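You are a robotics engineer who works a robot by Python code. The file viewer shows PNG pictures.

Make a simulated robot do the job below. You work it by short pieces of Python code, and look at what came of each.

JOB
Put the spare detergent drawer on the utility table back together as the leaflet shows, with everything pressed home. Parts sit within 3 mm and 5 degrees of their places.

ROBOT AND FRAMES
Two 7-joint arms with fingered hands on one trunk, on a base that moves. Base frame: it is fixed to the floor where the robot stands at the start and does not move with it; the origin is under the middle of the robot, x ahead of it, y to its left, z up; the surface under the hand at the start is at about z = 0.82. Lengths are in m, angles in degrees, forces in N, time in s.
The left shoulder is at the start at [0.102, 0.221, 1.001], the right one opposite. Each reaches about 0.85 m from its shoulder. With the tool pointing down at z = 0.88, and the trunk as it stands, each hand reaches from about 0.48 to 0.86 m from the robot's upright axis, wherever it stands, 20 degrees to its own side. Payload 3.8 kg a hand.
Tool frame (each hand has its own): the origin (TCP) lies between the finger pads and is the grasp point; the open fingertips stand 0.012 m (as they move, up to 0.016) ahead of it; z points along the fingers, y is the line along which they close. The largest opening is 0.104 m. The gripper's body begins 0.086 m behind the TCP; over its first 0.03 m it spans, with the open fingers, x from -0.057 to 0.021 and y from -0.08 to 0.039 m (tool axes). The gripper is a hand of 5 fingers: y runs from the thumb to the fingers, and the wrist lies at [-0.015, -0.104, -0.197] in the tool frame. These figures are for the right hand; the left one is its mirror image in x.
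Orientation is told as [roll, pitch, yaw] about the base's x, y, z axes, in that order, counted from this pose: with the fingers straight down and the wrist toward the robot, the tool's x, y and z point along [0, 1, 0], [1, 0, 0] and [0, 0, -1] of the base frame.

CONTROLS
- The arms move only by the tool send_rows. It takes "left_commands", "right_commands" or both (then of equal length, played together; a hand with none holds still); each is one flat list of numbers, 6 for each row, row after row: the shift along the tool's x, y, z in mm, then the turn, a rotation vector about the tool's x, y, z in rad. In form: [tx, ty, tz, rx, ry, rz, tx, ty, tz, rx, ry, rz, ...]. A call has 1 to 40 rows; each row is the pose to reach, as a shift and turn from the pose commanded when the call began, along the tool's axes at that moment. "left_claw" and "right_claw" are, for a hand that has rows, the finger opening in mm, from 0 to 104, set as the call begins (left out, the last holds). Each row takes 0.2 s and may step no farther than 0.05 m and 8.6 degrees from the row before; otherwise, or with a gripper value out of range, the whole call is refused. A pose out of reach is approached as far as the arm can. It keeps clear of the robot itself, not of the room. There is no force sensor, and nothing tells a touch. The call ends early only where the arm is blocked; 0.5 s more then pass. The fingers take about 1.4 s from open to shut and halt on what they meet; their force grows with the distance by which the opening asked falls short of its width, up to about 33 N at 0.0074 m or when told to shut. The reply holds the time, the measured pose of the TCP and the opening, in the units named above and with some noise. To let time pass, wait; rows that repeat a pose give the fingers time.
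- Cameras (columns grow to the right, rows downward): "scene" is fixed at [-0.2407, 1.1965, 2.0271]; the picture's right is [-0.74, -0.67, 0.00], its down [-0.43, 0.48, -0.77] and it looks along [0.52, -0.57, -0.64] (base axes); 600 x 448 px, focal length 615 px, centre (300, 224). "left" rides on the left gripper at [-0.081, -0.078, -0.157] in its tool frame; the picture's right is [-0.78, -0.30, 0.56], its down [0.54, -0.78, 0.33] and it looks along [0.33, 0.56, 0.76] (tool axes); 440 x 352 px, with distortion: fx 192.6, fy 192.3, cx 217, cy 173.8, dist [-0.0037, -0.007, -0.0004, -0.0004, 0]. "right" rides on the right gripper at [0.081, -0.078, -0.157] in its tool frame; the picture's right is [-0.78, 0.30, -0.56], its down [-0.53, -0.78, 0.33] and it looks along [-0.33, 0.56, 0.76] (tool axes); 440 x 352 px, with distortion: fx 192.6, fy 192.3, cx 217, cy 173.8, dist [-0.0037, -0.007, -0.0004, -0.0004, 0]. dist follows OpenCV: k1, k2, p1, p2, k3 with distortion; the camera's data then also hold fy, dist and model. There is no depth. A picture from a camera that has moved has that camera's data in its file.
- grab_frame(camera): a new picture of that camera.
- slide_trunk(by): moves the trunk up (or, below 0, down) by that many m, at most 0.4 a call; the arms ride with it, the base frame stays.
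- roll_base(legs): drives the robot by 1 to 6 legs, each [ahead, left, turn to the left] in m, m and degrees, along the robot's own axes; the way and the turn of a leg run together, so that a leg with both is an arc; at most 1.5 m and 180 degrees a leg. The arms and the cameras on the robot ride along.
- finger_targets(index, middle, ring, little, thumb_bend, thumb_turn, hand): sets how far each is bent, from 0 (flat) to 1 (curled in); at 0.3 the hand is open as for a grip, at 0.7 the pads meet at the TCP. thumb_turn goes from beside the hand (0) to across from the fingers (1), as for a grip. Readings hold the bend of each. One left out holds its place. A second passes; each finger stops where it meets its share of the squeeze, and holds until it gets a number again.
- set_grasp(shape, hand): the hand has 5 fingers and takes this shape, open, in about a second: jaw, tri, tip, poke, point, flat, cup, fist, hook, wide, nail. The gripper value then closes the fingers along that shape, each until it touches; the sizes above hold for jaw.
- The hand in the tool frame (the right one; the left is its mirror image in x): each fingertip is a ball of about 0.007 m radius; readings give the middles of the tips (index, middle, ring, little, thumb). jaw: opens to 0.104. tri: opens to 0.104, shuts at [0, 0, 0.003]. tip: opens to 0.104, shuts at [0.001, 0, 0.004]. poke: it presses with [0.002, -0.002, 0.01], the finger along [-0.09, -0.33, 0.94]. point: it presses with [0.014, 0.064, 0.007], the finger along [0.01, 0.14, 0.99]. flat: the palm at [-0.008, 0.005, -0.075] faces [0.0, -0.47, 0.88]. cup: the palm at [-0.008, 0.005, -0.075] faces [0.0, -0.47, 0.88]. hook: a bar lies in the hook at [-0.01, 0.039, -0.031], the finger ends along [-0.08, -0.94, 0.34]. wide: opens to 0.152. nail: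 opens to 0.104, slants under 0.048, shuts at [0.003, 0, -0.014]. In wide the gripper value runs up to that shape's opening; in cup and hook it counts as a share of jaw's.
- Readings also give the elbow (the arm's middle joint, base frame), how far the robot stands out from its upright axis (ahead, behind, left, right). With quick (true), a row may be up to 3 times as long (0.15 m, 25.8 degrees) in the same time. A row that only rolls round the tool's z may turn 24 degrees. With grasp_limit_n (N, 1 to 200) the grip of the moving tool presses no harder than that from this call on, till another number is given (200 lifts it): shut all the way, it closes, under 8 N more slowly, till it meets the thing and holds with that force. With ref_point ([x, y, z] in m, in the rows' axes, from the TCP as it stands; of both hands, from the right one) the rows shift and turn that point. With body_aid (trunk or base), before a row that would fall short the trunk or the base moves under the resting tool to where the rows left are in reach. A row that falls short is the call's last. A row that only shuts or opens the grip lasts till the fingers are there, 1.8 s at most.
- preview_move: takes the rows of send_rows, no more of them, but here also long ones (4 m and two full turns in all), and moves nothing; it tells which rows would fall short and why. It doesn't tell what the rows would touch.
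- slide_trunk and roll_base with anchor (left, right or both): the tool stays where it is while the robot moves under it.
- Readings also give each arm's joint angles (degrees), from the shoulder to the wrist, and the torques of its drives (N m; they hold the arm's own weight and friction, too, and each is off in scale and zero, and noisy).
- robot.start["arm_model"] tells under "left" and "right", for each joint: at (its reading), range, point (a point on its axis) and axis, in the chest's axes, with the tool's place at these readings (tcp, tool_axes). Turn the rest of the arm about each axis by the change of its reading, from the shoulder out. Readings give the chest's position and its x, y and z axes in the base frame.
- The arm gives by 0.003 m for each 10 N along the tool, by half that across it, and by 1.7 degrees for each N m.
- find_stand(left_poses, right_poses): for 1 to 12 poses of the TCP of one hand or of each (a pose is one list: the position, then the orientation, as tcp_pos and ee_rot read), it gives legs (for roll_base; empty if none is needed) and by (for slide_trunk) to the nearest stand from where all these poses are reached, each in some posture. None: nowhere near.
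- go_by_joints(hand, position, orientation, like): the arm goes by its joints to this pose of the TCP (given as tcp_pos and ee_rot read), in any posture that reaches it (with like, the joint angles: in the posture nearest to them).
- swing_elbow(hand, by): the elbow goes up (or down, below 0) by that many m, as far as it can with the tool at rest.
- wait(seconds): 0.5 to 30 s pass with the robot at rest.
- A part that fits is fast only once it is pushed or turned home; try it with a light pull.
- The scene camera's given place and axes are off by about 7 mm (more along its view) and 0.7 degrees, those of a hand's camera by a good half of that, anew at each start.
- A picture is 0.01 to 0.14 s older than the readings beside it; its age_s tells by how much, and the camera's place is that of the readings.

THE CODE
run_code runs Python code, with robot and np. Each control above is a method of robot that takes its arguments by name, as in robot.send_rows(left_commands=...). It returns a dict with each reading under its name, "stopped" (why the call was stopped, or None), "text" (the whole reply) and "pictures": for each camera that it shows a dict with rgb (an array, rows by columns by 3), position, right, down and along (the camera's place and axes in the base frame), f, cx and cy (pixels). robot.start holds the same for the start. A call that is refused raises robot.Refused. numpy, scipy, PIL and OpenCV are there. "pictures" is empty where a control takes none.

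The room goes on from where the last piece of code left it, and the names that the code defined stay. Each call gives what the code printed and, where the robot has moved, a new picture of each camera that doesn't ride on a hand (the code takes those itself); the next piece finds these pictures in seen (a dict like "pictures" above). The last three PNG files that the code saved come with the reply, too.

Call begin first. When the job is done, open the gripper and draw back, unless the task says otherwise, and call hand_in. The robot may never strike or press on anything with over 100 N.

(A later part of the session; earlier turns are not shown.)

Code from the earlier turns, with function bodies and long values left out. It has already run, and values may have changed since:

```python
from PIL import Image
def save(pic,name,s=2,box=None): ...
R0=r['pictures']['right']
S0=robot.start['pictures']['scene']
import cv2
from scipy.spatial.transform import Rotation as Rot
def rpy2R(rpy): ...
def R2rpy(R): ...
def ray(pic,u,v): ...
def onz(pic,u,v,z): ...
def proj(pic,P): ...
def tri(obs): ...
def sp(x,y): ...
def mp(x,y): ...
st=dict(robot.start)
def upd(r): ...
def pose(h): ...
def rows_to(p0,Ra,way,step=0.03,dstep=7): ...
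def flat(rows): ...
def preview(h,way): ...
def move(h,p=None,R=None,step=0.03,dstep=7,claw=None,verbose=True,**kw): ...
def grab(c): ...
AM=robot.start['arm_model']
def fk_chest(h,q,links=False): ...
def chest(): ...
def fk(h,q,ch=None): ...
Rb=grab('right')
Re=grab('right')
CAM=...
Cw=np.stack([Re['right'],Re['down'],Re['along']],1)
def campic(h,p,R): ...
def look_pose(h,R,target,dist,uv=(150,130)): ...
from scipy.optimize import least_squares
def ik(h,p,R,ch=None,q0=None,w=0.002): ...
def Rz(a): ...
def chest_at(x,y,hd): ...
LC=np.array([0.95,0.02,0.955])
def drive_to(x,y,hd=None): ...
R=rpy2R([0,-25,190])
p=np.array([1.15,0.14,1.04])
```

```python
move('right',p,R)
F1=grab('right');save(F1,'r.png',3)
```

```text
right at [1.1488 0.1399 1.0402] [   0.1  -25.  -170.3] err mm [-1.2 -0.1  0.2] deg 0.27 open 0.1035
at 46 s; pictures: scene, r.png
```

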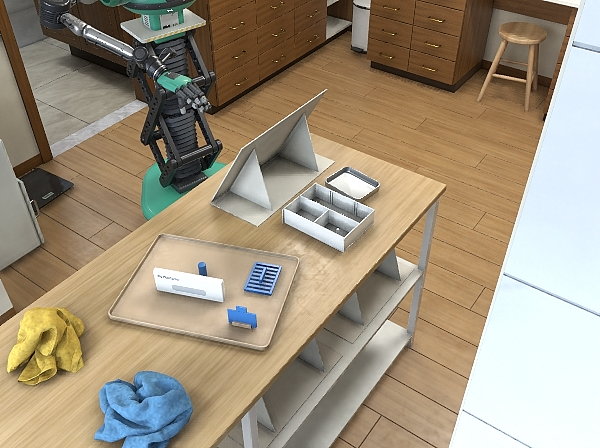

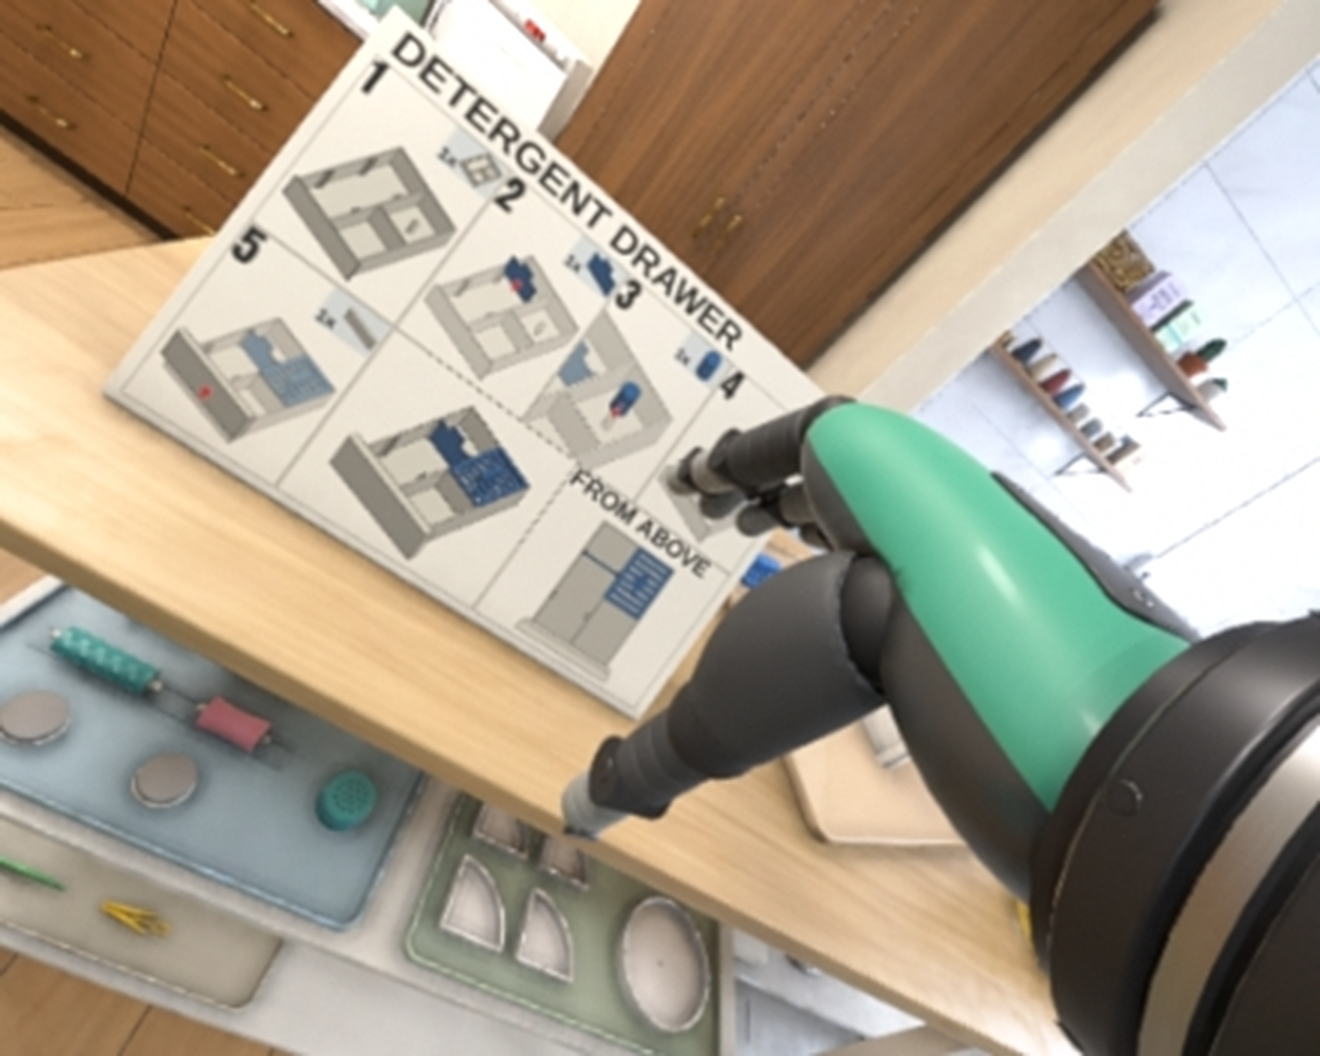

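```python
BL=onz(F1,104/3,392/3,0.823); BR=onz(F1,637/3,718/3,0.823)
TL,e=tri([(F1,397/3,8/3),(R0,680/2,214/2),(Rb,41/2,56/2)])
print(BL,BR,TL,e)
ex=(BR-BL);W=np.linalg.norm(ex);ex/=W; ey=TL-BL; print(ey@ex); ey-=ex*(ey@ex);H=np.linalg.norm(ey);ey/=H; nL=np.cross(ex,ey);print(W,H,nL)
def rect(pic,O,ex,ey,u0,u1,v0,v1,s):
    U,V=np.meshgrid(np.arange(u0,u1,s),np.arange(v1,v0,-s))
    P=O+U.ravel()[:,None]*ex+V.ravel()[:,None]*ey
    uv=proj(pic,P).astype(np.float32)
    return cv2.remap(pic['rgb'],uv[:,0].reshape(U.shape),uv[:,1].reshape(U.shape),cv2.INTER_CUBIC)
Image.fromarray(rect(F1,BL,ex,ey,-0.01,W+.01,-0.01,H+.01,0.0004)).save('rect.png')
r=upd(robot.set_grasp(shape='fist',hand='right'))
F2=grab('right');save(F2,'r.png',2)
```

```text
[ 1.0052 -0.1593  0.823 ] [0.9617 0.2655 0.823 ] [ 0.8672 -0.1719  1.0908] [0.004, 0.0028, 0.0058]
0.0016115298058609715
0.42703037782670994 0.3014997208769306 [0.8836 0.0906 0.4595]
at 48 s; pictures: scene, rect.png, r.png
```

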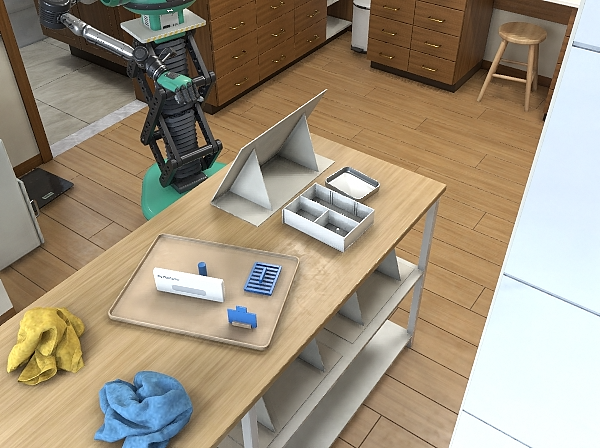

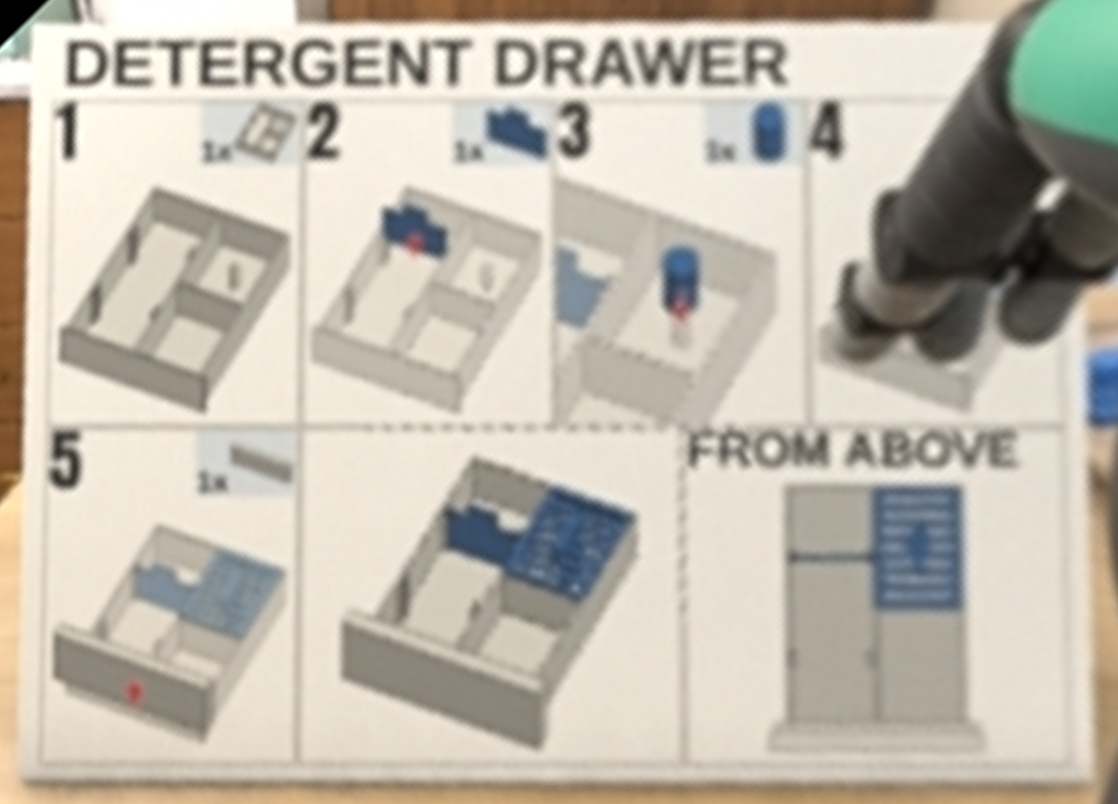

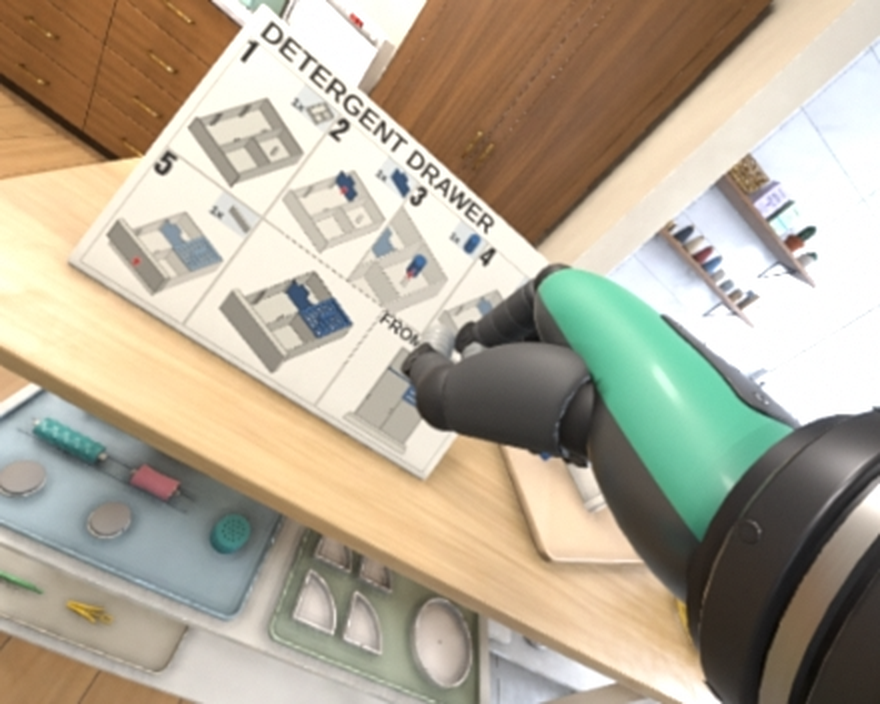

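```python
import itertools
box=np.array(list(itertools.product([-0.058,0.028],[-0.052,0.041],[-0.129,-0.012])))
def clear(p,R): 
    P=p+box@R.T
    return ((P-BL)@nL).min(), P[:,2].min()
R=rpy2R([0,-20,165])
views=[]
for (u,v) in [(0.07,0.21),(0.2,0.21),(0.34,0.21),(0.34,0.07),(0.19,0.07),(0.06,0.07)]:
    T=BL+ex*u+ey*v
    for d in np.arange(0.15,0.4,0.005):
        p=look_pose('right',R,T,d,(120,130))
        c,z=clear(p,R)
        if c>0.04 and z>0.86: break
    pic=campic('right',p,R)
    print(round(d,3),p,c,z,(pic['position']-BL)@nL,ik('right',p,R)); views.append(p)
print(preview('right',[(p,R) for p in views]))
```

```text
0.21 [0.9649 0.0018 1.0188] 0.04315321585896739 1.0122910242571763 0.20427933417540084 (array([  85.,   -1., -107.,   24., -126.,   34., -119.]), 0.0001, 22.0)
0.21 [0.9516 0.1311 1.0188] 0.043153215858967336 1.0122910242571763 0.20427933417540078 (array([  82.,    5., -104.,   11., -105.,   22., -148.]), 0.0124, 9.0)
0.21 [0.9374 0.2704 1.0188] 0.04315321585896744 1.0122910242571763 0.2042793341754009 (array([  81.,   16., -100.,   11.,  -89.,   14., -170.]), 0.054, 2.0)
0.21 [1.0014 0.277  0.8945] 0.04315321585896722 0.8879431130416026 0.20427933417540087 (array([  70.,   18.,  -96.,   12.,  -90.,    7., -172.]), 0.0361, 0.0)
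0.21 [1.0167 0.1277 0.8945] 0.04315321585896717 0.8879431130416026 0.2042793341754008 (array([  74.,   17., -108.,   34., -147.,   21., -102.]), 0.0, 17.0)
0.21 [ 1.0299 -0.0016  0.8945] 0.04315321585896722 0.8879431130416026 0.20427933417540087 (array([  78.,    9., -116.,   46., -153.,   37.,  -84.]), 0.0, 11.0)
right hand would fall short: row 5, 6, 7, 8, 9, 10 (row 5: the arm is stretched; short by 0.064 m and 0.0 degrees; another posture of the arm reaches the last pose; with body_aid the robot looks for a place from which the rows are in reach)
right fingertips at the last pose, as now bent (base frame): [[1.055, -0.014, 0.945], [1.059, 0.0, 0.944], [1.067, 0.014, 0.944], [1.071, 0.026, 0.947], [1.014, -0.02, 0.92]]
at 48 s; pictures: scene
```

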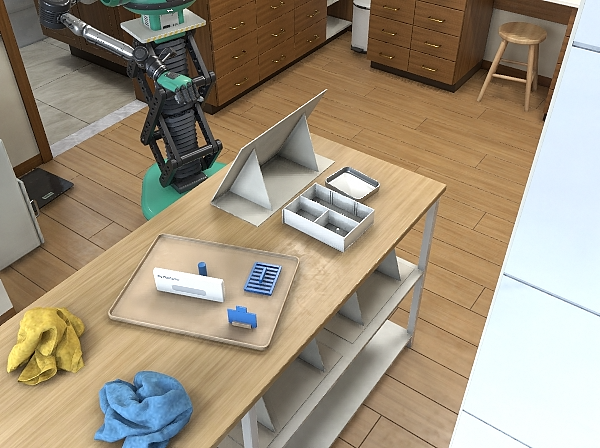

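```python
drive_to(1.61,-0.1)
print(preview('right',[(p,R) for p in views]))
```

```text
base [1.6103, -0.0993, 170.8] [0.641, 0.354, 0.57, 0.539]
right hand would fall short: row 9, 10 (row 9: joint 5 at its end (1 is at the shoulder); short by 0.014 m and 0.0 degrees; another posture of the arm reaches the last pose; with body_aid the robot looks for a place from which the rows are in reach)
right fingertips at the last pose, as now bent (base frame): [[1.053, -0.012, 0.948], [1.058, 0.002, 0.947], [1.067, 0.015, 0.951], [1.071, 0.027, 0.955], [1.015, -0.018, 0.921]]
at 50 s; pictures: scene
```

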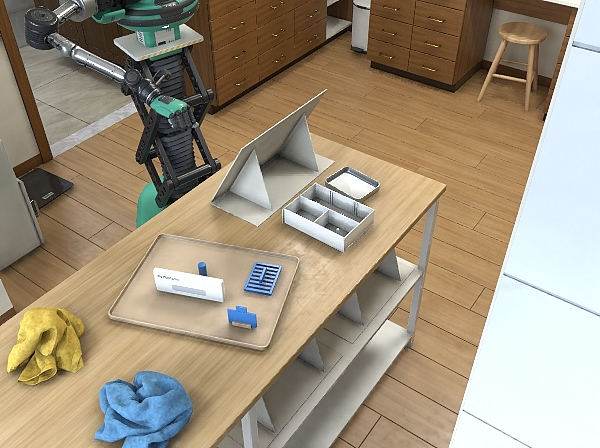

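```python
LP=[]
for p in views[:4]:
    move('right',p,R); LP.append(grab('right'))
Image.fromarray(rect(LP[0],BL,ex,ey,0,0.215,0.13,0.28,0.0002)).save('a.png')
Image.fromarray(np.hstack([rect(LP[1],BL,ex,ey,0.2,0.31,0.13,0.28,0.0002),rect(LP[2],BL,ex,ey,0.3,0.43,0.13,0.28,0.0002)])).save('b.png')
Image.fromarray(rect(LP[3],BL,ex,ey,0.24,0.43,0.0,0.15,0.0002)).save('c.png')
```

```text
right at [0.9672 0.0045 1.0216] [  0.3 -20.  164.6] err mm [2.2992 2.696  2.8002] deg 0.41 open 0.0
right at [0.9496 0.129  1.0191] [  0.2 -20.  165.3] err mm [-2.0453 -2.1264  0.3002] deg 0.41 open 0.0
right at [0.9367 0.2696 1.0202] [ -0.2 -20.1 165.2] err mm [-0.6702 -0.7967  1.4002] deg 0.25 open 0.0
right at [0.9953 0.2779 0.9063] [  0.  -19.6 165.1] err mm [-6.0591  0.9444 11.8482] deg 0.41 open 0.0
at 57 s; pictures: scene, a.png, b.png, c.png
```

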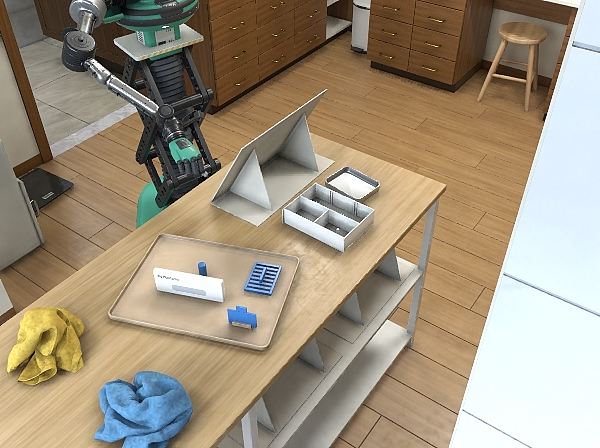

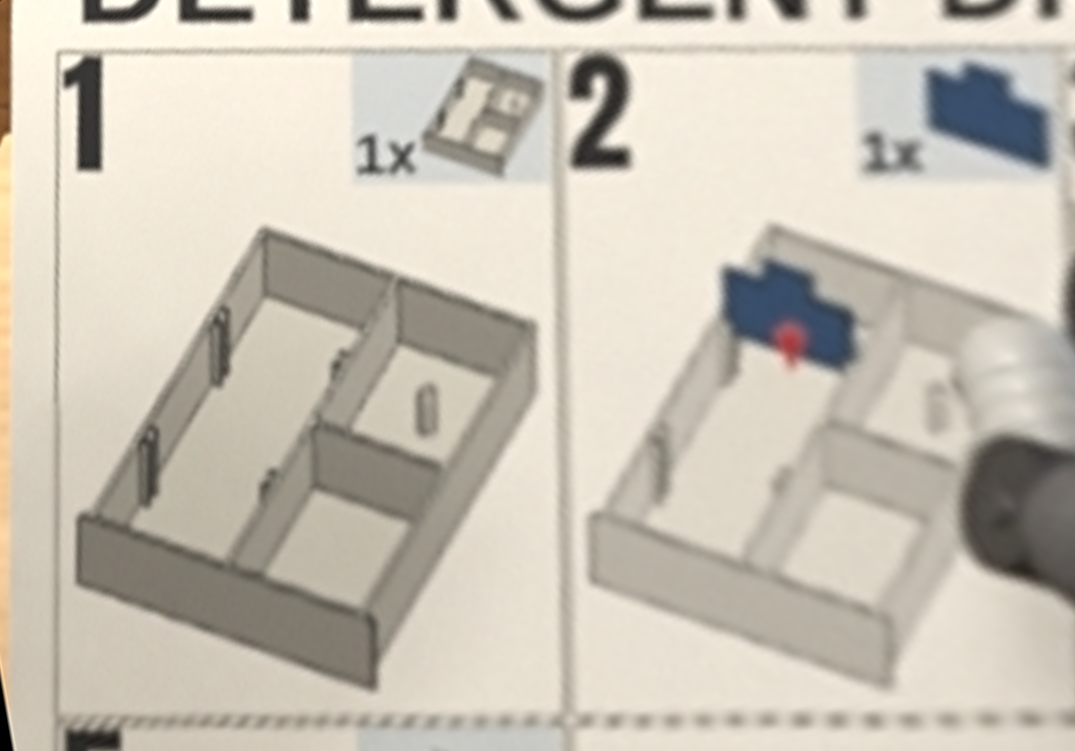

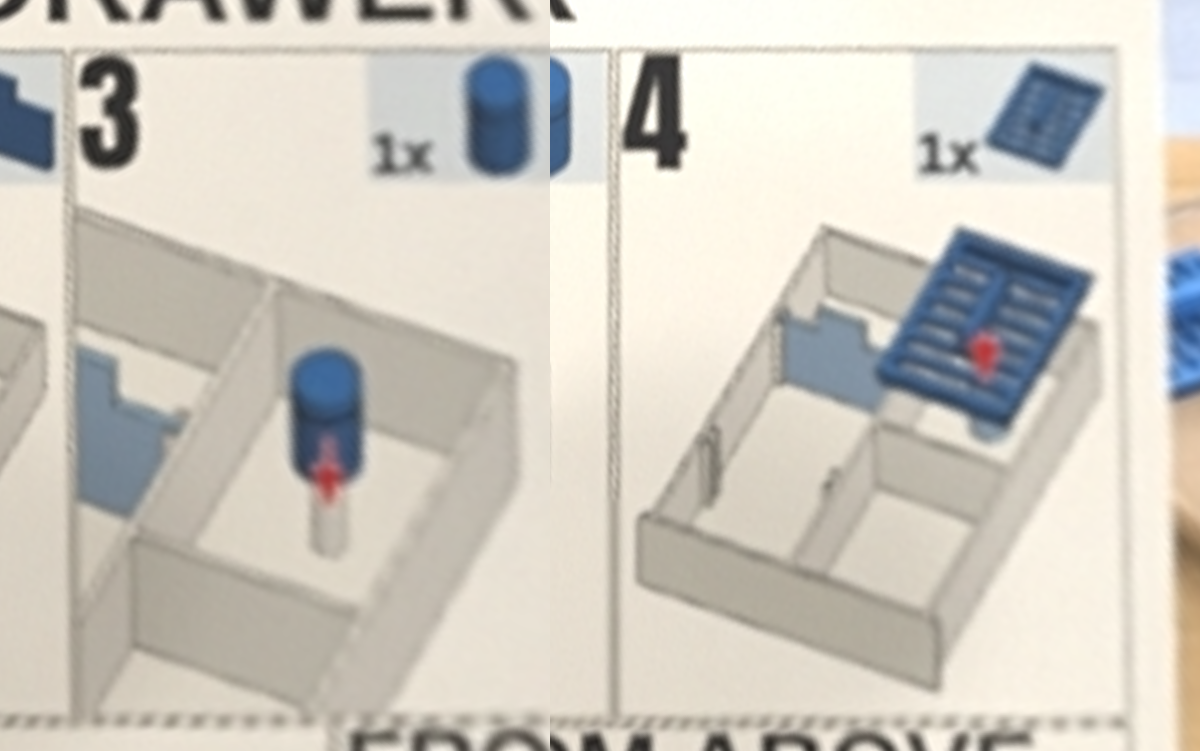

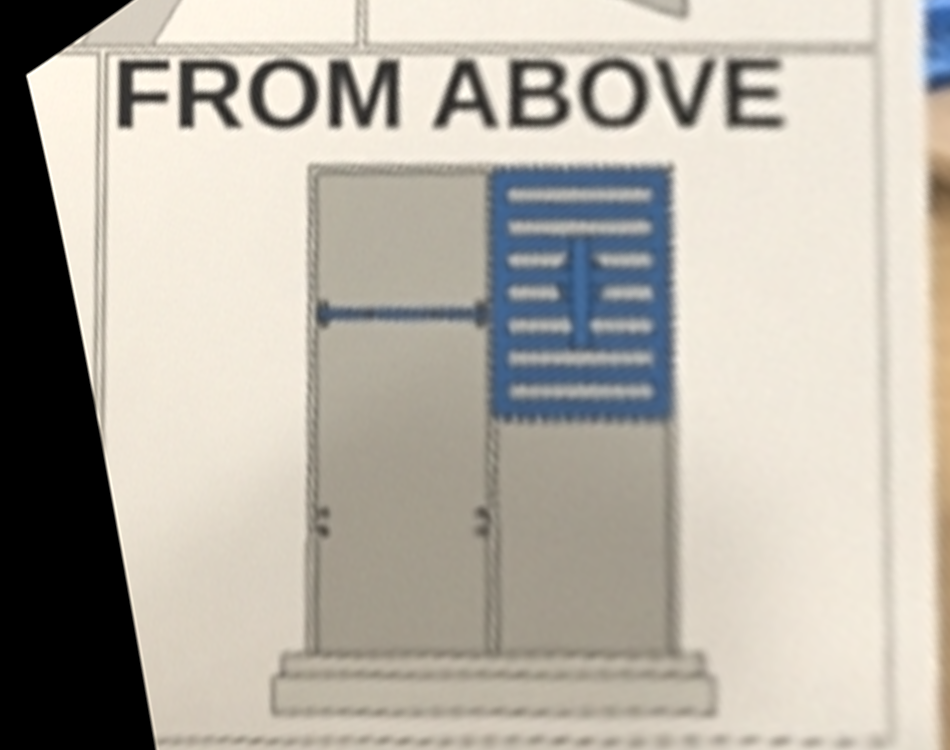

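```python
print(st['text'])
R2=rpy2R([0,-20,172])
vv=[]
for (u,v) in [(0.19,0.07),(0.06,0.07)]:
    T=BL+ex*u+ey*v
    p=look_pose('right',R2,T,0.22,(120,140)); print(p,clear(p,R2)); vv.append(p)
print(preview('right',[(p,R2) for p in vv]))
```

```text
t: 57.4
left_tcp_pos: [1.1622, -0.4927, 1.3302]
left_ee_rot: [0.0, -0.1, 170.4]
left_opening: 0.1038
left_shape: jaw
left_bend: [0.3, 0.3, 0.3, 0.3, 0.3, 0.97]
left_fingertips: [[-0.0058, 0.0581, 0.0025], [0.0114, 0.0592, 0.0038], [0.0282, 0.0596, -0.0005], [0.0434, 0.0568, -0.0188], [-0.0001, -0.0589, 0.0017]]
left_joint angles: [27.9, 88.4, 18.8, 102.3, 90.2, -98.0, 11.8]
left_joint torques: [4.78, 9.26, 7.2, 0.07, -0.02, 0.87, -0.07]
left_elbow: [1.4842, -0.5991, 1.2946]
right_tcp_pos: [0.9953, 0.2779, 0.9063]
right_ee_rot: [0.0, -19.6, 165.1]
right_opening: 0.0
right_shape: fist
right_bend: [1.0, 1.0, 1.0, 1.0, 0.86, 0.85]
right_fingertips: [[0.0055, -0.0056, -0.0567], [-0.0095, -0.0064, -0.0569], [-0.0247, -0.0092, -0.063], [-0.0368, -0.0103, -0.0669], [0.0201, 0.0184, -0.0198]]
right_joint angles: [75.4, 42.5, -103.8, 71.4, -164.0, 32.2, -91.1]
right_joint torques: [14.77, 1.18, 6.9, 0.06, -0.6, -0.22, 0.11]
right_elbow: [1.4408, 0.3304, 1.2091]
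right hand out of reach, approached as far as the arm can: row 5 (row 5: joint 5 at its end (1 is at the shoulder); short by 0.016 m and 0.0 degrees)
right joints allow a turn about the tool's z of: [90.0, -80.0]
trunk travel left (down, up): [-0.353, 0.104]
robot x, y, heading: [1.6104, -0.0994, 170.8]
stands out: [0.692, 0.354, 0.571, 0.468]
chest position: [1.6334, -0.105, 1.2815]
chest axes: [[-0.9859, 0.165, -0.0297], [-0.165, -0.9863, -0.0001], [-0.0294, 0.0048, 0.9996]]
[1.0062 0.1307 0.9076] (np.float64(0.041978672187081525), np.float64(0.9010955188261903))
[1.0194 0.0014 0.9076] (np.float64(0.04197867218708157), np.float64(0.9010955188261903))
right hand would fall short: row 1, 2 (row 1: joint 5 at its end (1 is at the shoulder); short by 0.05 m and 3.0 degrees; another posture of the arm reaches the last pose; with body_aid the robot looks for a place from which the rows are in reach)
right fingertips at the last pose, as now bent (base frame): [[1.041, -0.008, 0.959], [1.045, 0.006, 0.959], [1.052, 0.021, 0.963], [1.055, 0.032, 0.967], [1.005, -0.018, 0.933]]
at 57 s; pictures: scene
```

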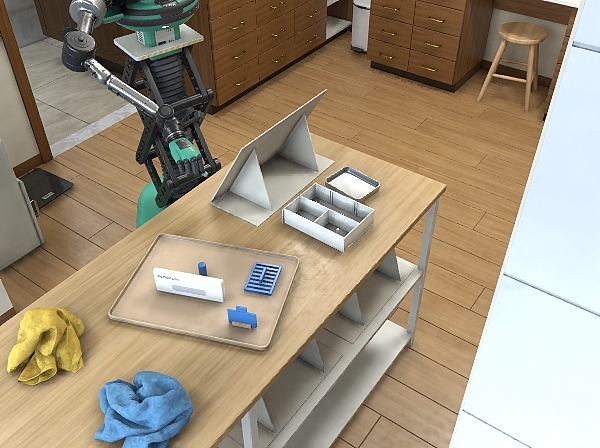

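```python
move('right',pose('right')[0]+[0.02,0,0.03])
r=upd(robot.slide_trunk(by=-0.1,anchor='right'))
print(preview('right',[(p,R2) for p in vv]))
```

```text
right at [1.0166 0.2773 0.9354] [  0.  -19.7 165.1] err mm [ 1.3 -0.6 -0.9] deg 0.1 open 0.0
every row is in reach
right fingertips at the last pose, as now bent (base frame): [[1.042, -0.007, 0.958], [1.046, 0.007, 0.957], [1.053, 0.021, 0.962], [1.056, 0.033, 0.965], [1.006, -0.017, 0.931]]
at 60 s; pictures: scene
```

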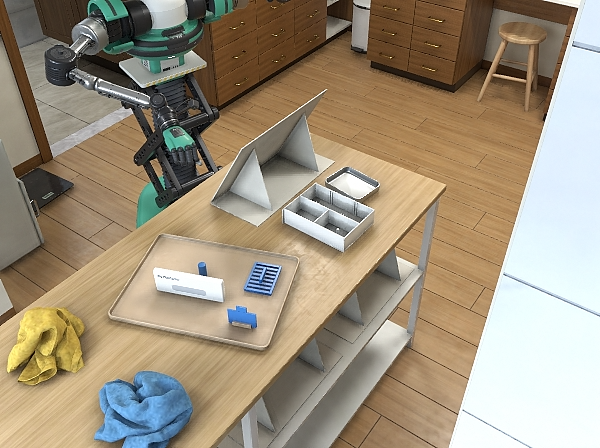

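```python
if 'every row is in reach' in preview('right',[(p,R2) for p in vv]):
    for p in vv:
        move('right',p,R2); LP.append(grab('right'))
    Image.fromarray(rect(LP[-2],BL,ex,ey,0.1,0.28,0.0,0.15,0.00017)).save('a.png')
    Image.fromarray(rect(LP[-1],BL,ex,ey,0.0,0.14,0.0,0.15,0.00017)).save('b.png')
```

```text
right at [1.0075 0.1303 0.9067] [ -0.2 -19.7 171.8] err mm [ 1.3416 -0.43   -0.9043] deg 0.44 open 0.0
right at [1.0181 0.002  0.9064] [  0.2 -20.1 171.9] err mm [-1.3139  0.5925 -1.2043] deg 0.22 open 0.0
at 63 s; pictures: scene, a.png, b.png
```

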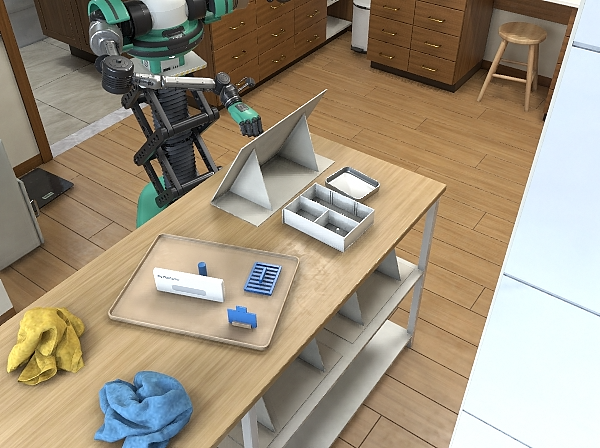

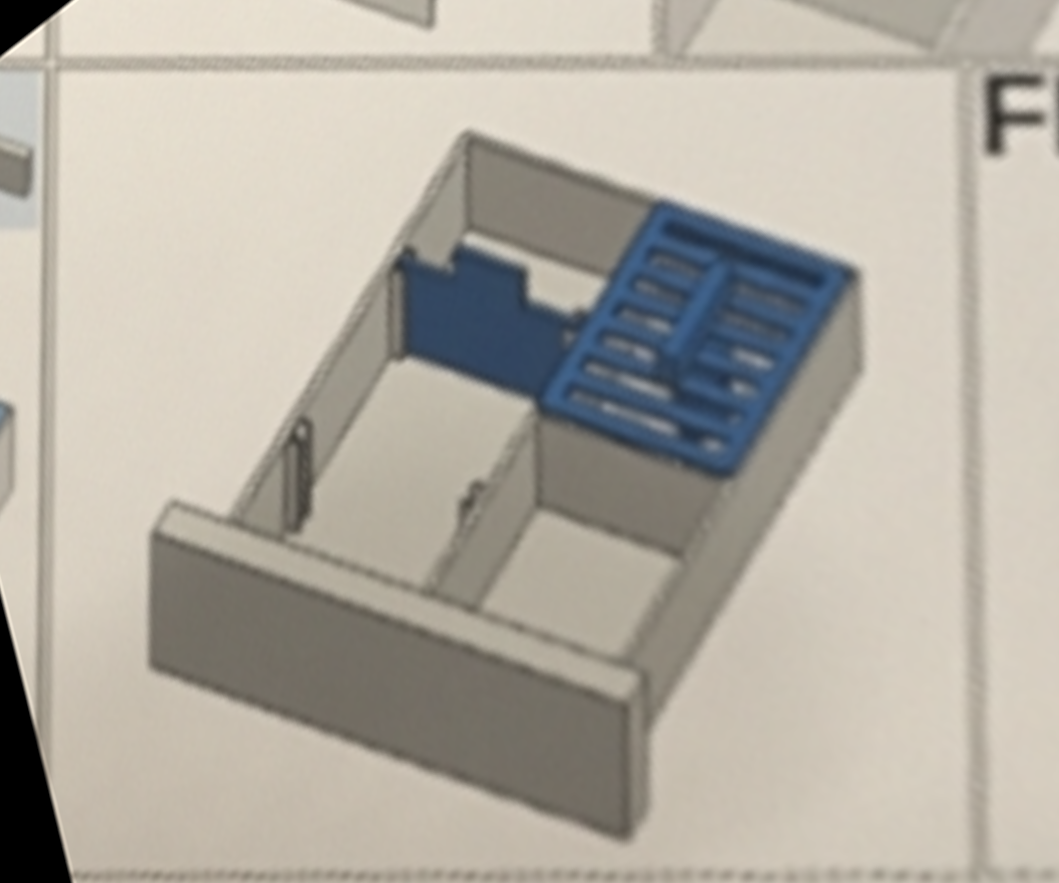

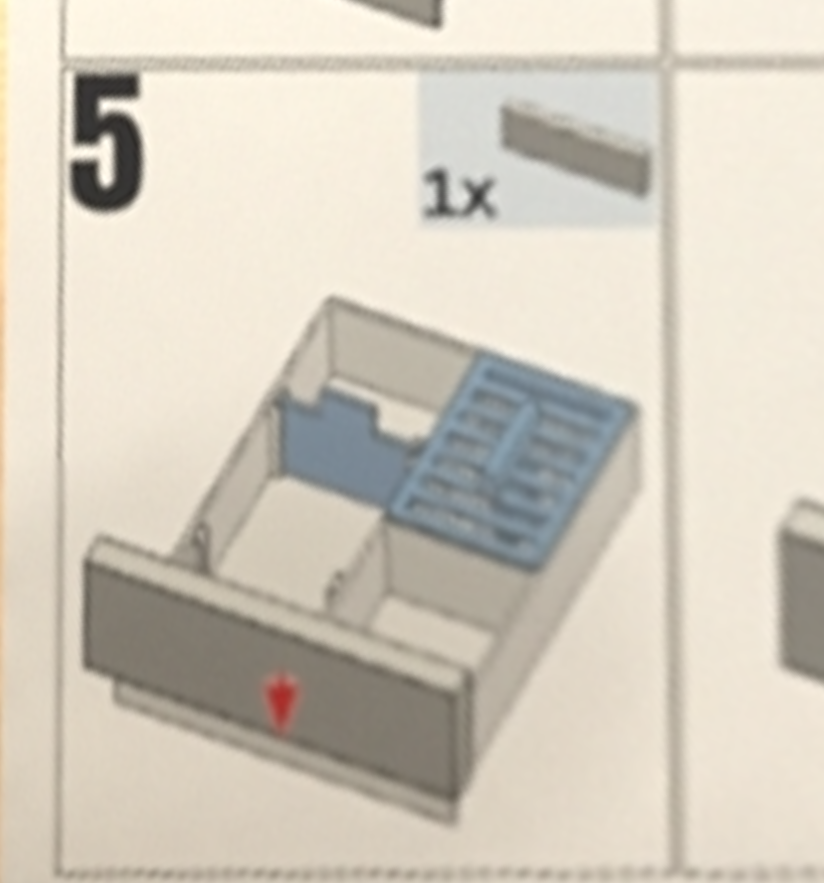

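```python
move('right',[1.12,0.08,1.05],rpy2R([0,-10,172]))
r=upd(robot.slide_trunk(by=0.1))
move('right',[1.14,0.12,1.25],rpy2R([0,0,171]))
r=upd(robot.set_grasp(shape='jaw',hand='right'))
drive_to(1.72,-0.25); 
print(st['right_joint angles'],st['trunk travel left (down, up)'])
G1=grab('right');save(G1,'r.png',2)
```

```text
right at [1.1198 0.0789 1.051 ] [ -0.1 -10.1 172.2] err mm [-0.2 -1.1  1. ] deg 0.23 open 0.0
right at [1.1388 0.1174 1.2521] [ -0.3  -0.2 170.9] err mm [-1.2 -2.6  2.1] deg 0.37 open 0.0
base [1.717, -0.2545, 170.2] [0.58, 0.37, 0.571, 0.486]
[101.6, 46.2, -72.9, 106.2, -108.6, 92.1, -123.6] [-0.35, 0.106]
at 72 s; pictures: scene, r.png
```

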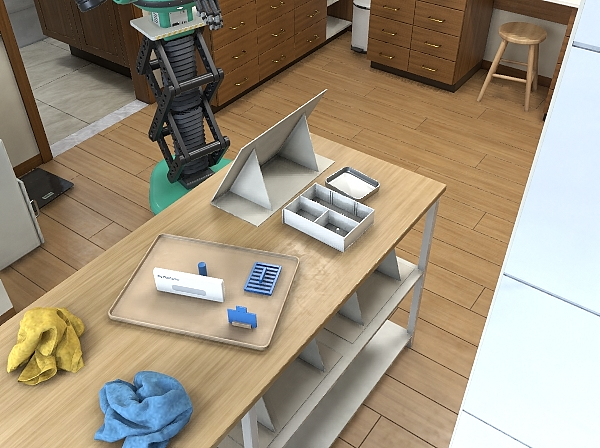

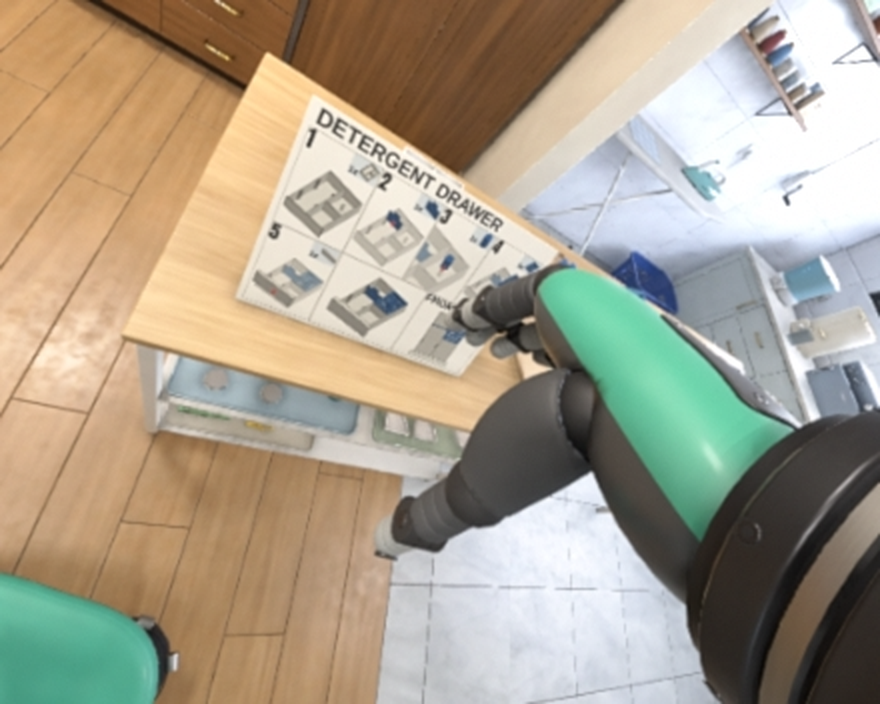

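```python
drive_to(1.72,-0.95); drive_to(1.43,-1.0,90); drive_to(*st['robot x, y, heading'][:2],0)
drive_to(0.4,-0.97); drive_to(0.23,-0.95,3)
move('right',np.array(st['robot x, y, heading'][:2]+[0])+[0.45,-0.05,1.27],rpy2R([0,10,20]))
G2=grab('right');save(G2,'r.png',2);G3=grab('left');save(G3,'l.png',2)
```

```text
base [1.7247, -0.9377, 170.0] [0.578, 0.37, 0.572, 0.485]
base [1.4321, -1.004, 90.2] [0.578, 0.373, 0.572, 0.485]
base [1.4327, -1.0083, 0.4] [0.578, 0.369, 0.572, 0.485]
base [0.3759, -0.9644, -0.4] [0.579, 0.364, 0.572, 0.485]
base [0.2301, -0.943, 3.1] [0.577, 0.333, 0.572, 0.485]
right at [ 0.6811 -0.9933  1.2691] [ 0.   9.9 20.2] err mm [ 1.  -0.3 -0.9] deg 0.22 open 0.0981
at 97 s; pictures: scene, r.png, l.png
```

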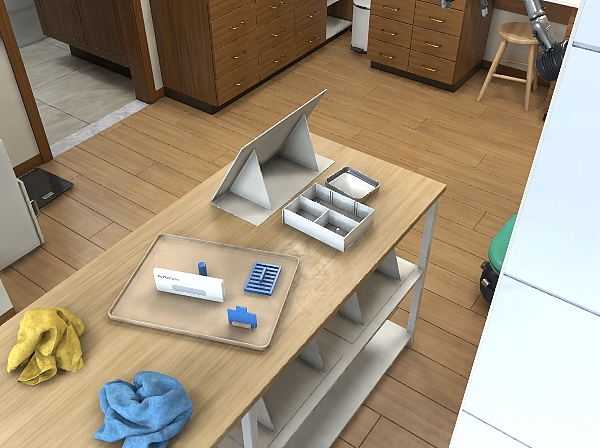

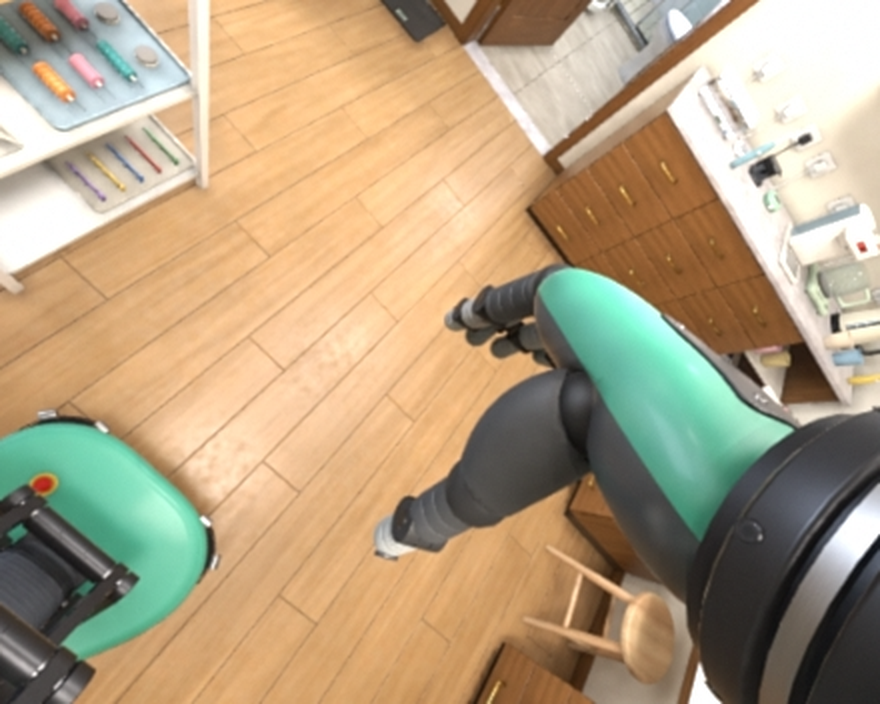

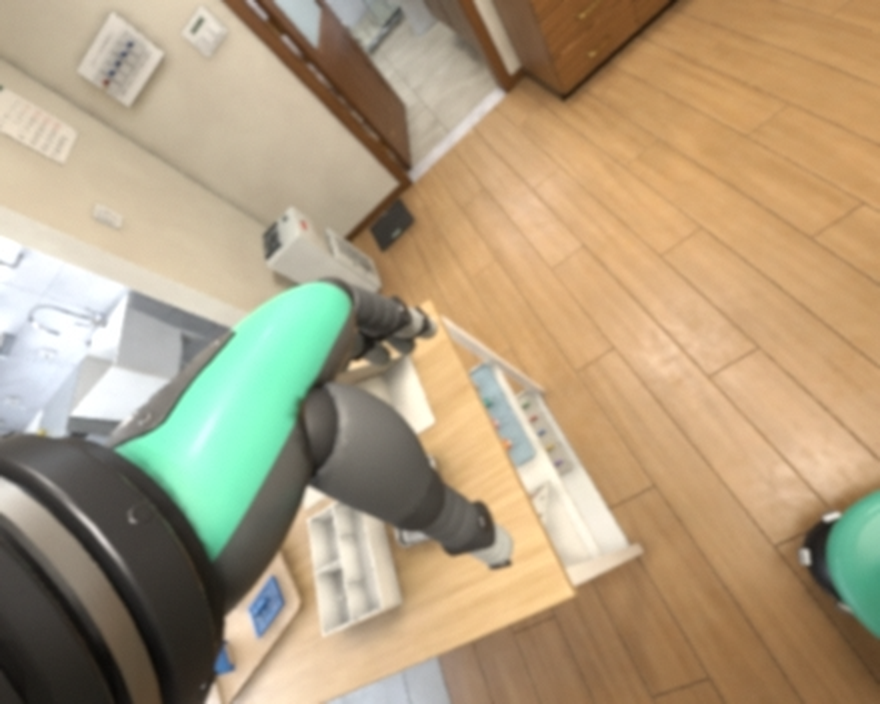

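```python
print(onz(G3,575/2,595/2,0.82),onz(G2,17/2,291/2,0))
drive_to(0.16,-0.45); drive_to(0.11,0.0)
print(st['text'])
```

```text
[ 0.4689 -0.3297  0.82  ] [ 0.5014 -0.299   0.    ]
base [0.1609, -0.4447, 2.5] [0.531, 0.319, 0.57, 0.451]
base [0.1138, 0.0014, 2.6] [0.531, 0.331, 0.572, 0.449]
t: 104.8
left_tcp_pos: [0.4668, 0.4788, 1.3304]
left_ee_rot: [0.0, -0.1, 2.6]
left_opening: 0.1038
left_shape: jaw
left_bend: [0.3, 0.3, 0.3, 0.3, 0.3, 0.97]
left_fingertips: [[-0.0058, 0.0581, 0.0025], [0.0114, 0.0592, 0.0038], [0.0282, 0.0596, -0.0005], [0.0434, 0.0568, -0.0188], [-0.0001, -0.0589, 0.0017]]
left_joint angles: [48.0, 83.0, 3.1, 101.8, 85.7, -103.4, 11.6]
left_joint torques: [5.1, 7.16, 6.68, 0.61, -0.03, 0.85, -0.05]
left_elbow: [0.1521, 0.5101, 1.2753]
right_tcp_pos: [0.5609, -0.0494, 1.2702]
right_ee_rot: [0.2, 9.9, 19.8]
right_opening: 0.0981
right_shape: jaw
right_bend: [0.3, 0.3, 0.3, 0.3, 0.34, 0.97]
right_fingertips: [[0.0055, 0.0581, 0.0037], [-0.0109, 0.0591, 0.0045], [-0.0282, 0.0594, 0.0007], [-0.043, 0.0573, -0.0192], [0.0001, -0.059, 0.0011]]
right_joint angles: [103.5, 37.2, -69.5, 102.7, -95.1, 96.9, -132.1]
right_joint torques: [12.23, -0.74, 7.3, -1.05, -0.49, -0.55, 0.1]
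right_elbow: [0.3888, -0.3628, 1.3415]
trunk travel left (down, up): [-0.35, 0.106]
robot x, y, heading: [0.1138, 0.0014, 2.6]
stands out: [0.531, 0.331, 0.572, 0.449]
chest position: [0.0899, -0.0002, 1.2797]
chest axes: [[0.9984, 0.0471, -0.0313], [-0.0471, 0.9989, 0.0001], [0.0313, 0.0014, 0.9995]]
at 105 s; pictures: scene
```

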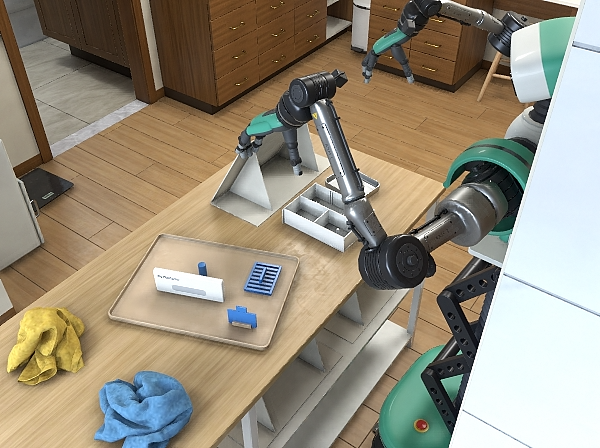

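```python
def tri2(obs):
    A=np.zeros((2,2));b=np.zeros(2)
    for pic,u,v in obs:
        o,d=ray(pic,u,v);d=d[:2]/np.linalg.norm(d[:2]);M=np.eye(2)-np.outer(d,d);A+=M;b+=M@o[:2]
    return np.linalg.solve(A,b)
print(tri2([(S0,505,277),(G1,700/2,72/2)]),tri2([(S0,505,277),(F2,830/2,80/2)]),tri2([(S0,572,40),(G1,560/2,175/2)]))
o,d=ray(G1,640/2,0);print(o,d,o+d*(-0.42-o[0])/d[0])
o,d=ray(G1,500/2,190/2);print(o+d*(-0.1-o[0])/d[0])
# survey views with the right camera
print(preview('right',[([0.56,0.0,1.05],rpy2R([0,0,10]))]))
```

```text
[-0.0731  0.657 ] [-0.0649  0.6305] [-0.0559  0.6145]
[ 1.3084 -0.1261  1.4086] [-0.9355  0.3374 -0.1049] [-0.42    0.4972  1.2147]
[-0.1     0.5117  0.5571]
every row is in reach
right fingertips at the last pose, as now bent (base frame): [[0.616, 0.017, 1.046], [0.62, 0.0, 1.045], [0.623, -0.017, 1.048], [0.623, -0.032, 1.068], [0.502, -0.009, 1.048]]
at 105 s; pictures: scene
```

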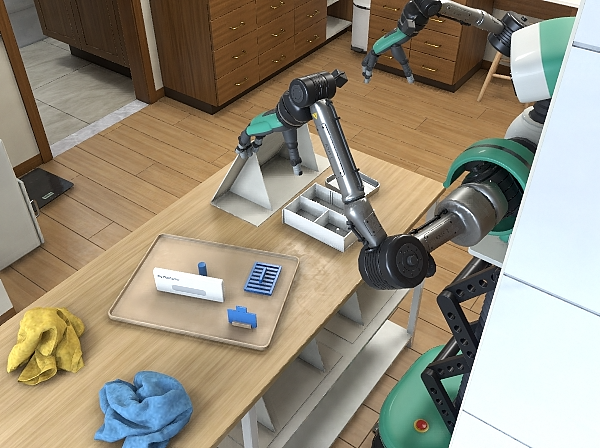

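```python
drive_to(0.105,0.18)
def snap(h,n=1):
    pics=[grab(h) for _ in range(n)]
    pic=dict(pics[-1])
    if n>1:
        pic['rgb']=np.mean([q['rgb'] for q in pics],0).round().astype(np.uint8)
        for k in('position','right','down','along'): pic[k]=np.mean([q[k] for q in pics],0)
    pic['hand']=h; pic['tcp']=pose(h); return pic
move('right',[0.60,-0.02,1.0],rpy2R([0,10,10]),claw=104)
D1=snap('right',3); save(D1,'a.png',3)
g=[grab('right') for _ in range(5)]
print(np.array([q['position'] for q in g]),np.array([q['along'] for q in g]))
```

```text
base [0.0996, 0.179, 2.9] [0.531, 0.33, 0.572, 0.449]
right at [ 0.6008 -0.019   1.0007] [ 0.  10.2 10.3] err mm [0.8 1.  0.7] deg 0.36 open 0.0981
[[0.5398 0.0504 1.1692]
 [0.5398 0.0504 1.1692]
 [0.5398 0.0504 1.1692]
 [0.5398 0.0504 1.1692]
 [0.5398 0.0504 1.1692]] [[ 0.4645 -0.2549 -0.8481]
 [ 0.4645 -0.2549 -0.8481]
 [ 0.4645 -0.2549 -0.8481]
 [ 0.4645 -0.2549 -0.8481]
 [ 0.4645 -0.2549 -0.8481]]
at 110 s; pictures: scene, a.png
```

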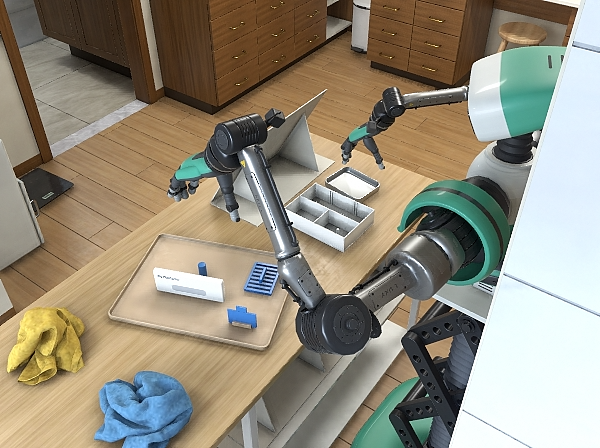

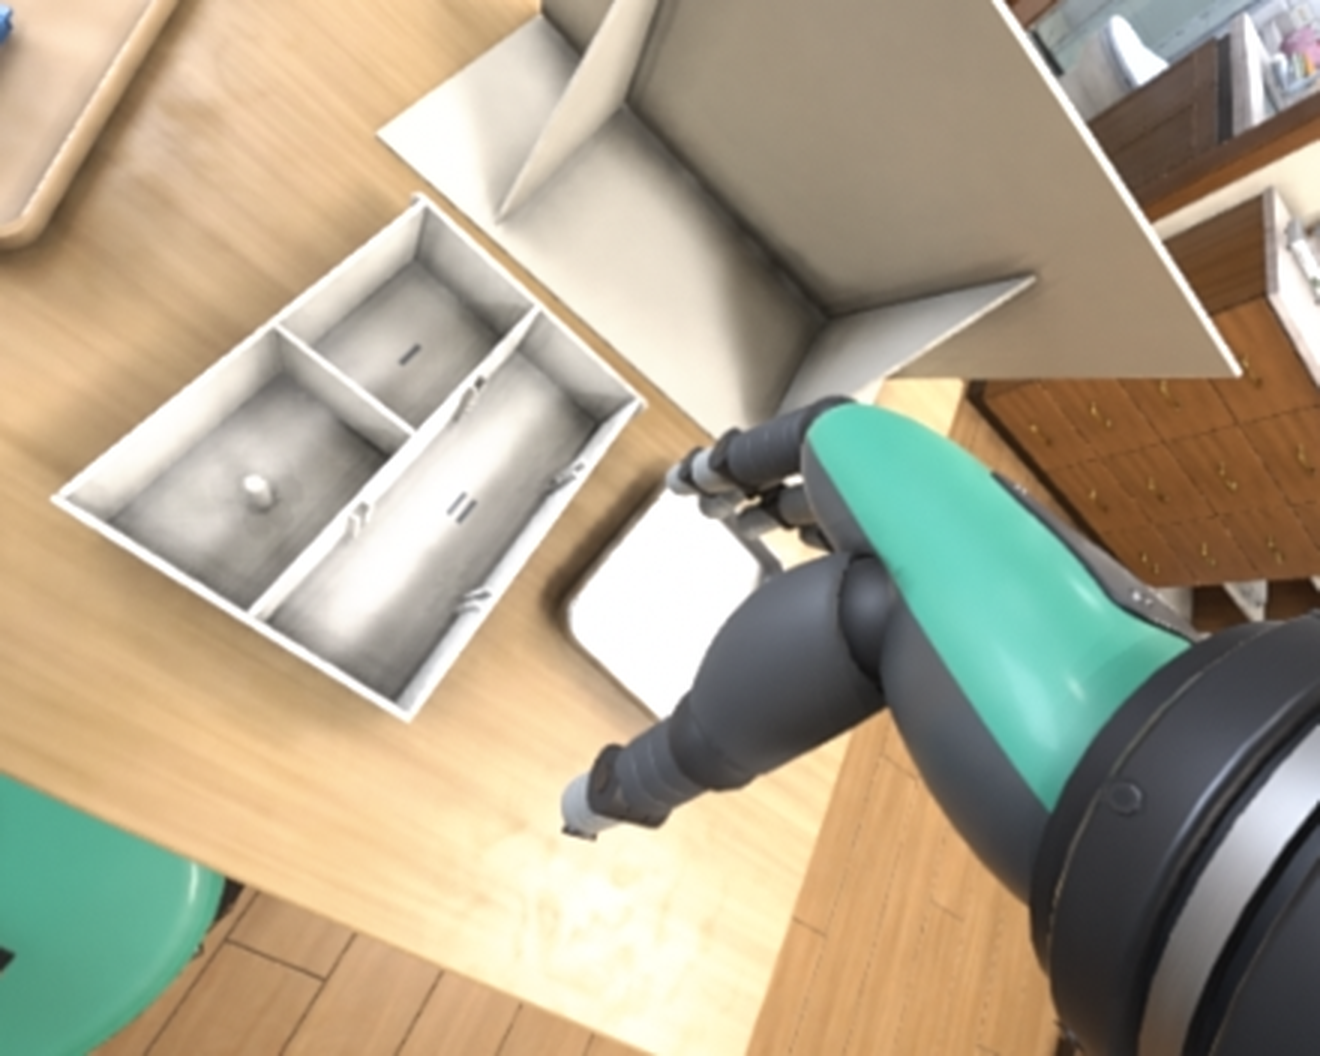

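```python
L=[]
for i in range(6):
    upd(robot.wait(seconds=0.5)); q=grab('right'); p,R=pose('right')
    Cw=np.stack([q['right'],q['down'],q['along']],1)
    print(p,st['right_ee_rot'],q['position'],q['along'],R.T@(q['position']-p),fk('right',st['right_joint angles'])[0],st['robot x, y, heading'])
    L.append(q)
print([np.abs(L[i]['rgb'].astype(float)-L[0]['rgb']).mean() for i in range(6)],[np.abs(g[i]['rgb'].astype(float)-g[0]['rgb']).mean() for i in range(5)])
```

```text
[ 0.601  -0.019   1.0004] [0.0, 10.2, 10.3] [0.5399 0.0505 1.1688] [ 0.465  -0.2555 -0.8476] [ 0.0793 -0.0768 -0.1573] [ 0.601  -0.0198  0.9994] [0.0996, 0.1788, 2.9]
[ 0.6009 -0.0189  1.0005] [0.0, 10.2, 10.3] [0.5398 0.0507 1.1689] [ 0.465  -0.2554 -0.8476] [ 0.0794 -0.0767 -0.1573] [ 0.6009 -0.0198  0.9994] [0.0996, 0.1788, 2.9]
[ 0.6009 -0.0188  1.0005] [0.0, 10.2, 10.3] [0.5398 0.0507 1.1689] [ 0.4652 -0.2554 -0.8476] [ 0.0793 -0.0768 -0.1573] [ 0.6009 -0.0198  0.9994] [0.0996, 0.1788, 2.9]
[ 0.6009 -0.0188  1.0005] [0.0, 10.2, 10.3] [0.5398 0.0507 1.1689] [ 0.4651 -0.2554 -0.8476] [ 0.0793 -0.0768 -0.1573] [ 0.6009 -0.0198  0.9995] [0.0996, 0.1788, 2.9]
[ 0.6009 -0.0189  1.0005] [0.0, 10.2, 10.3] [0.5398 0.0507 1.1689] [ 0.4651 -0.2555 -0.8476] [ 0.0794 -0.0767 -0.1573] [ 0.6009 -0.0198  0.9994] [0.0996, 0.1788, 2.9]
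[ 0.6009 -0.0189  1.0005] [0.0, 10.2, 10.3] [0.5398 0.0507 1.1689] [ 0.4651 -0.2554 -0.8476] [ 0.0794 -0.0767 -0.1573] [ 0.6009 -0.0198  0.9994] [0.0996, 0.1788, 2.9]
[np.float64(0.0), np.float64(16.04629820936639), np.float64(21.24167957988981), np.float64(19.82320075757576), np.float64(19.529474431818183), np.float64(26.916302944214877)] [np.float64(0.0), np.float64(4.0546724345730025), np.float64(0.9461281852617079), np.float64(7.485959022038568), np.float64(8.920194128787879)]
at 113 s; pictures: scene
```

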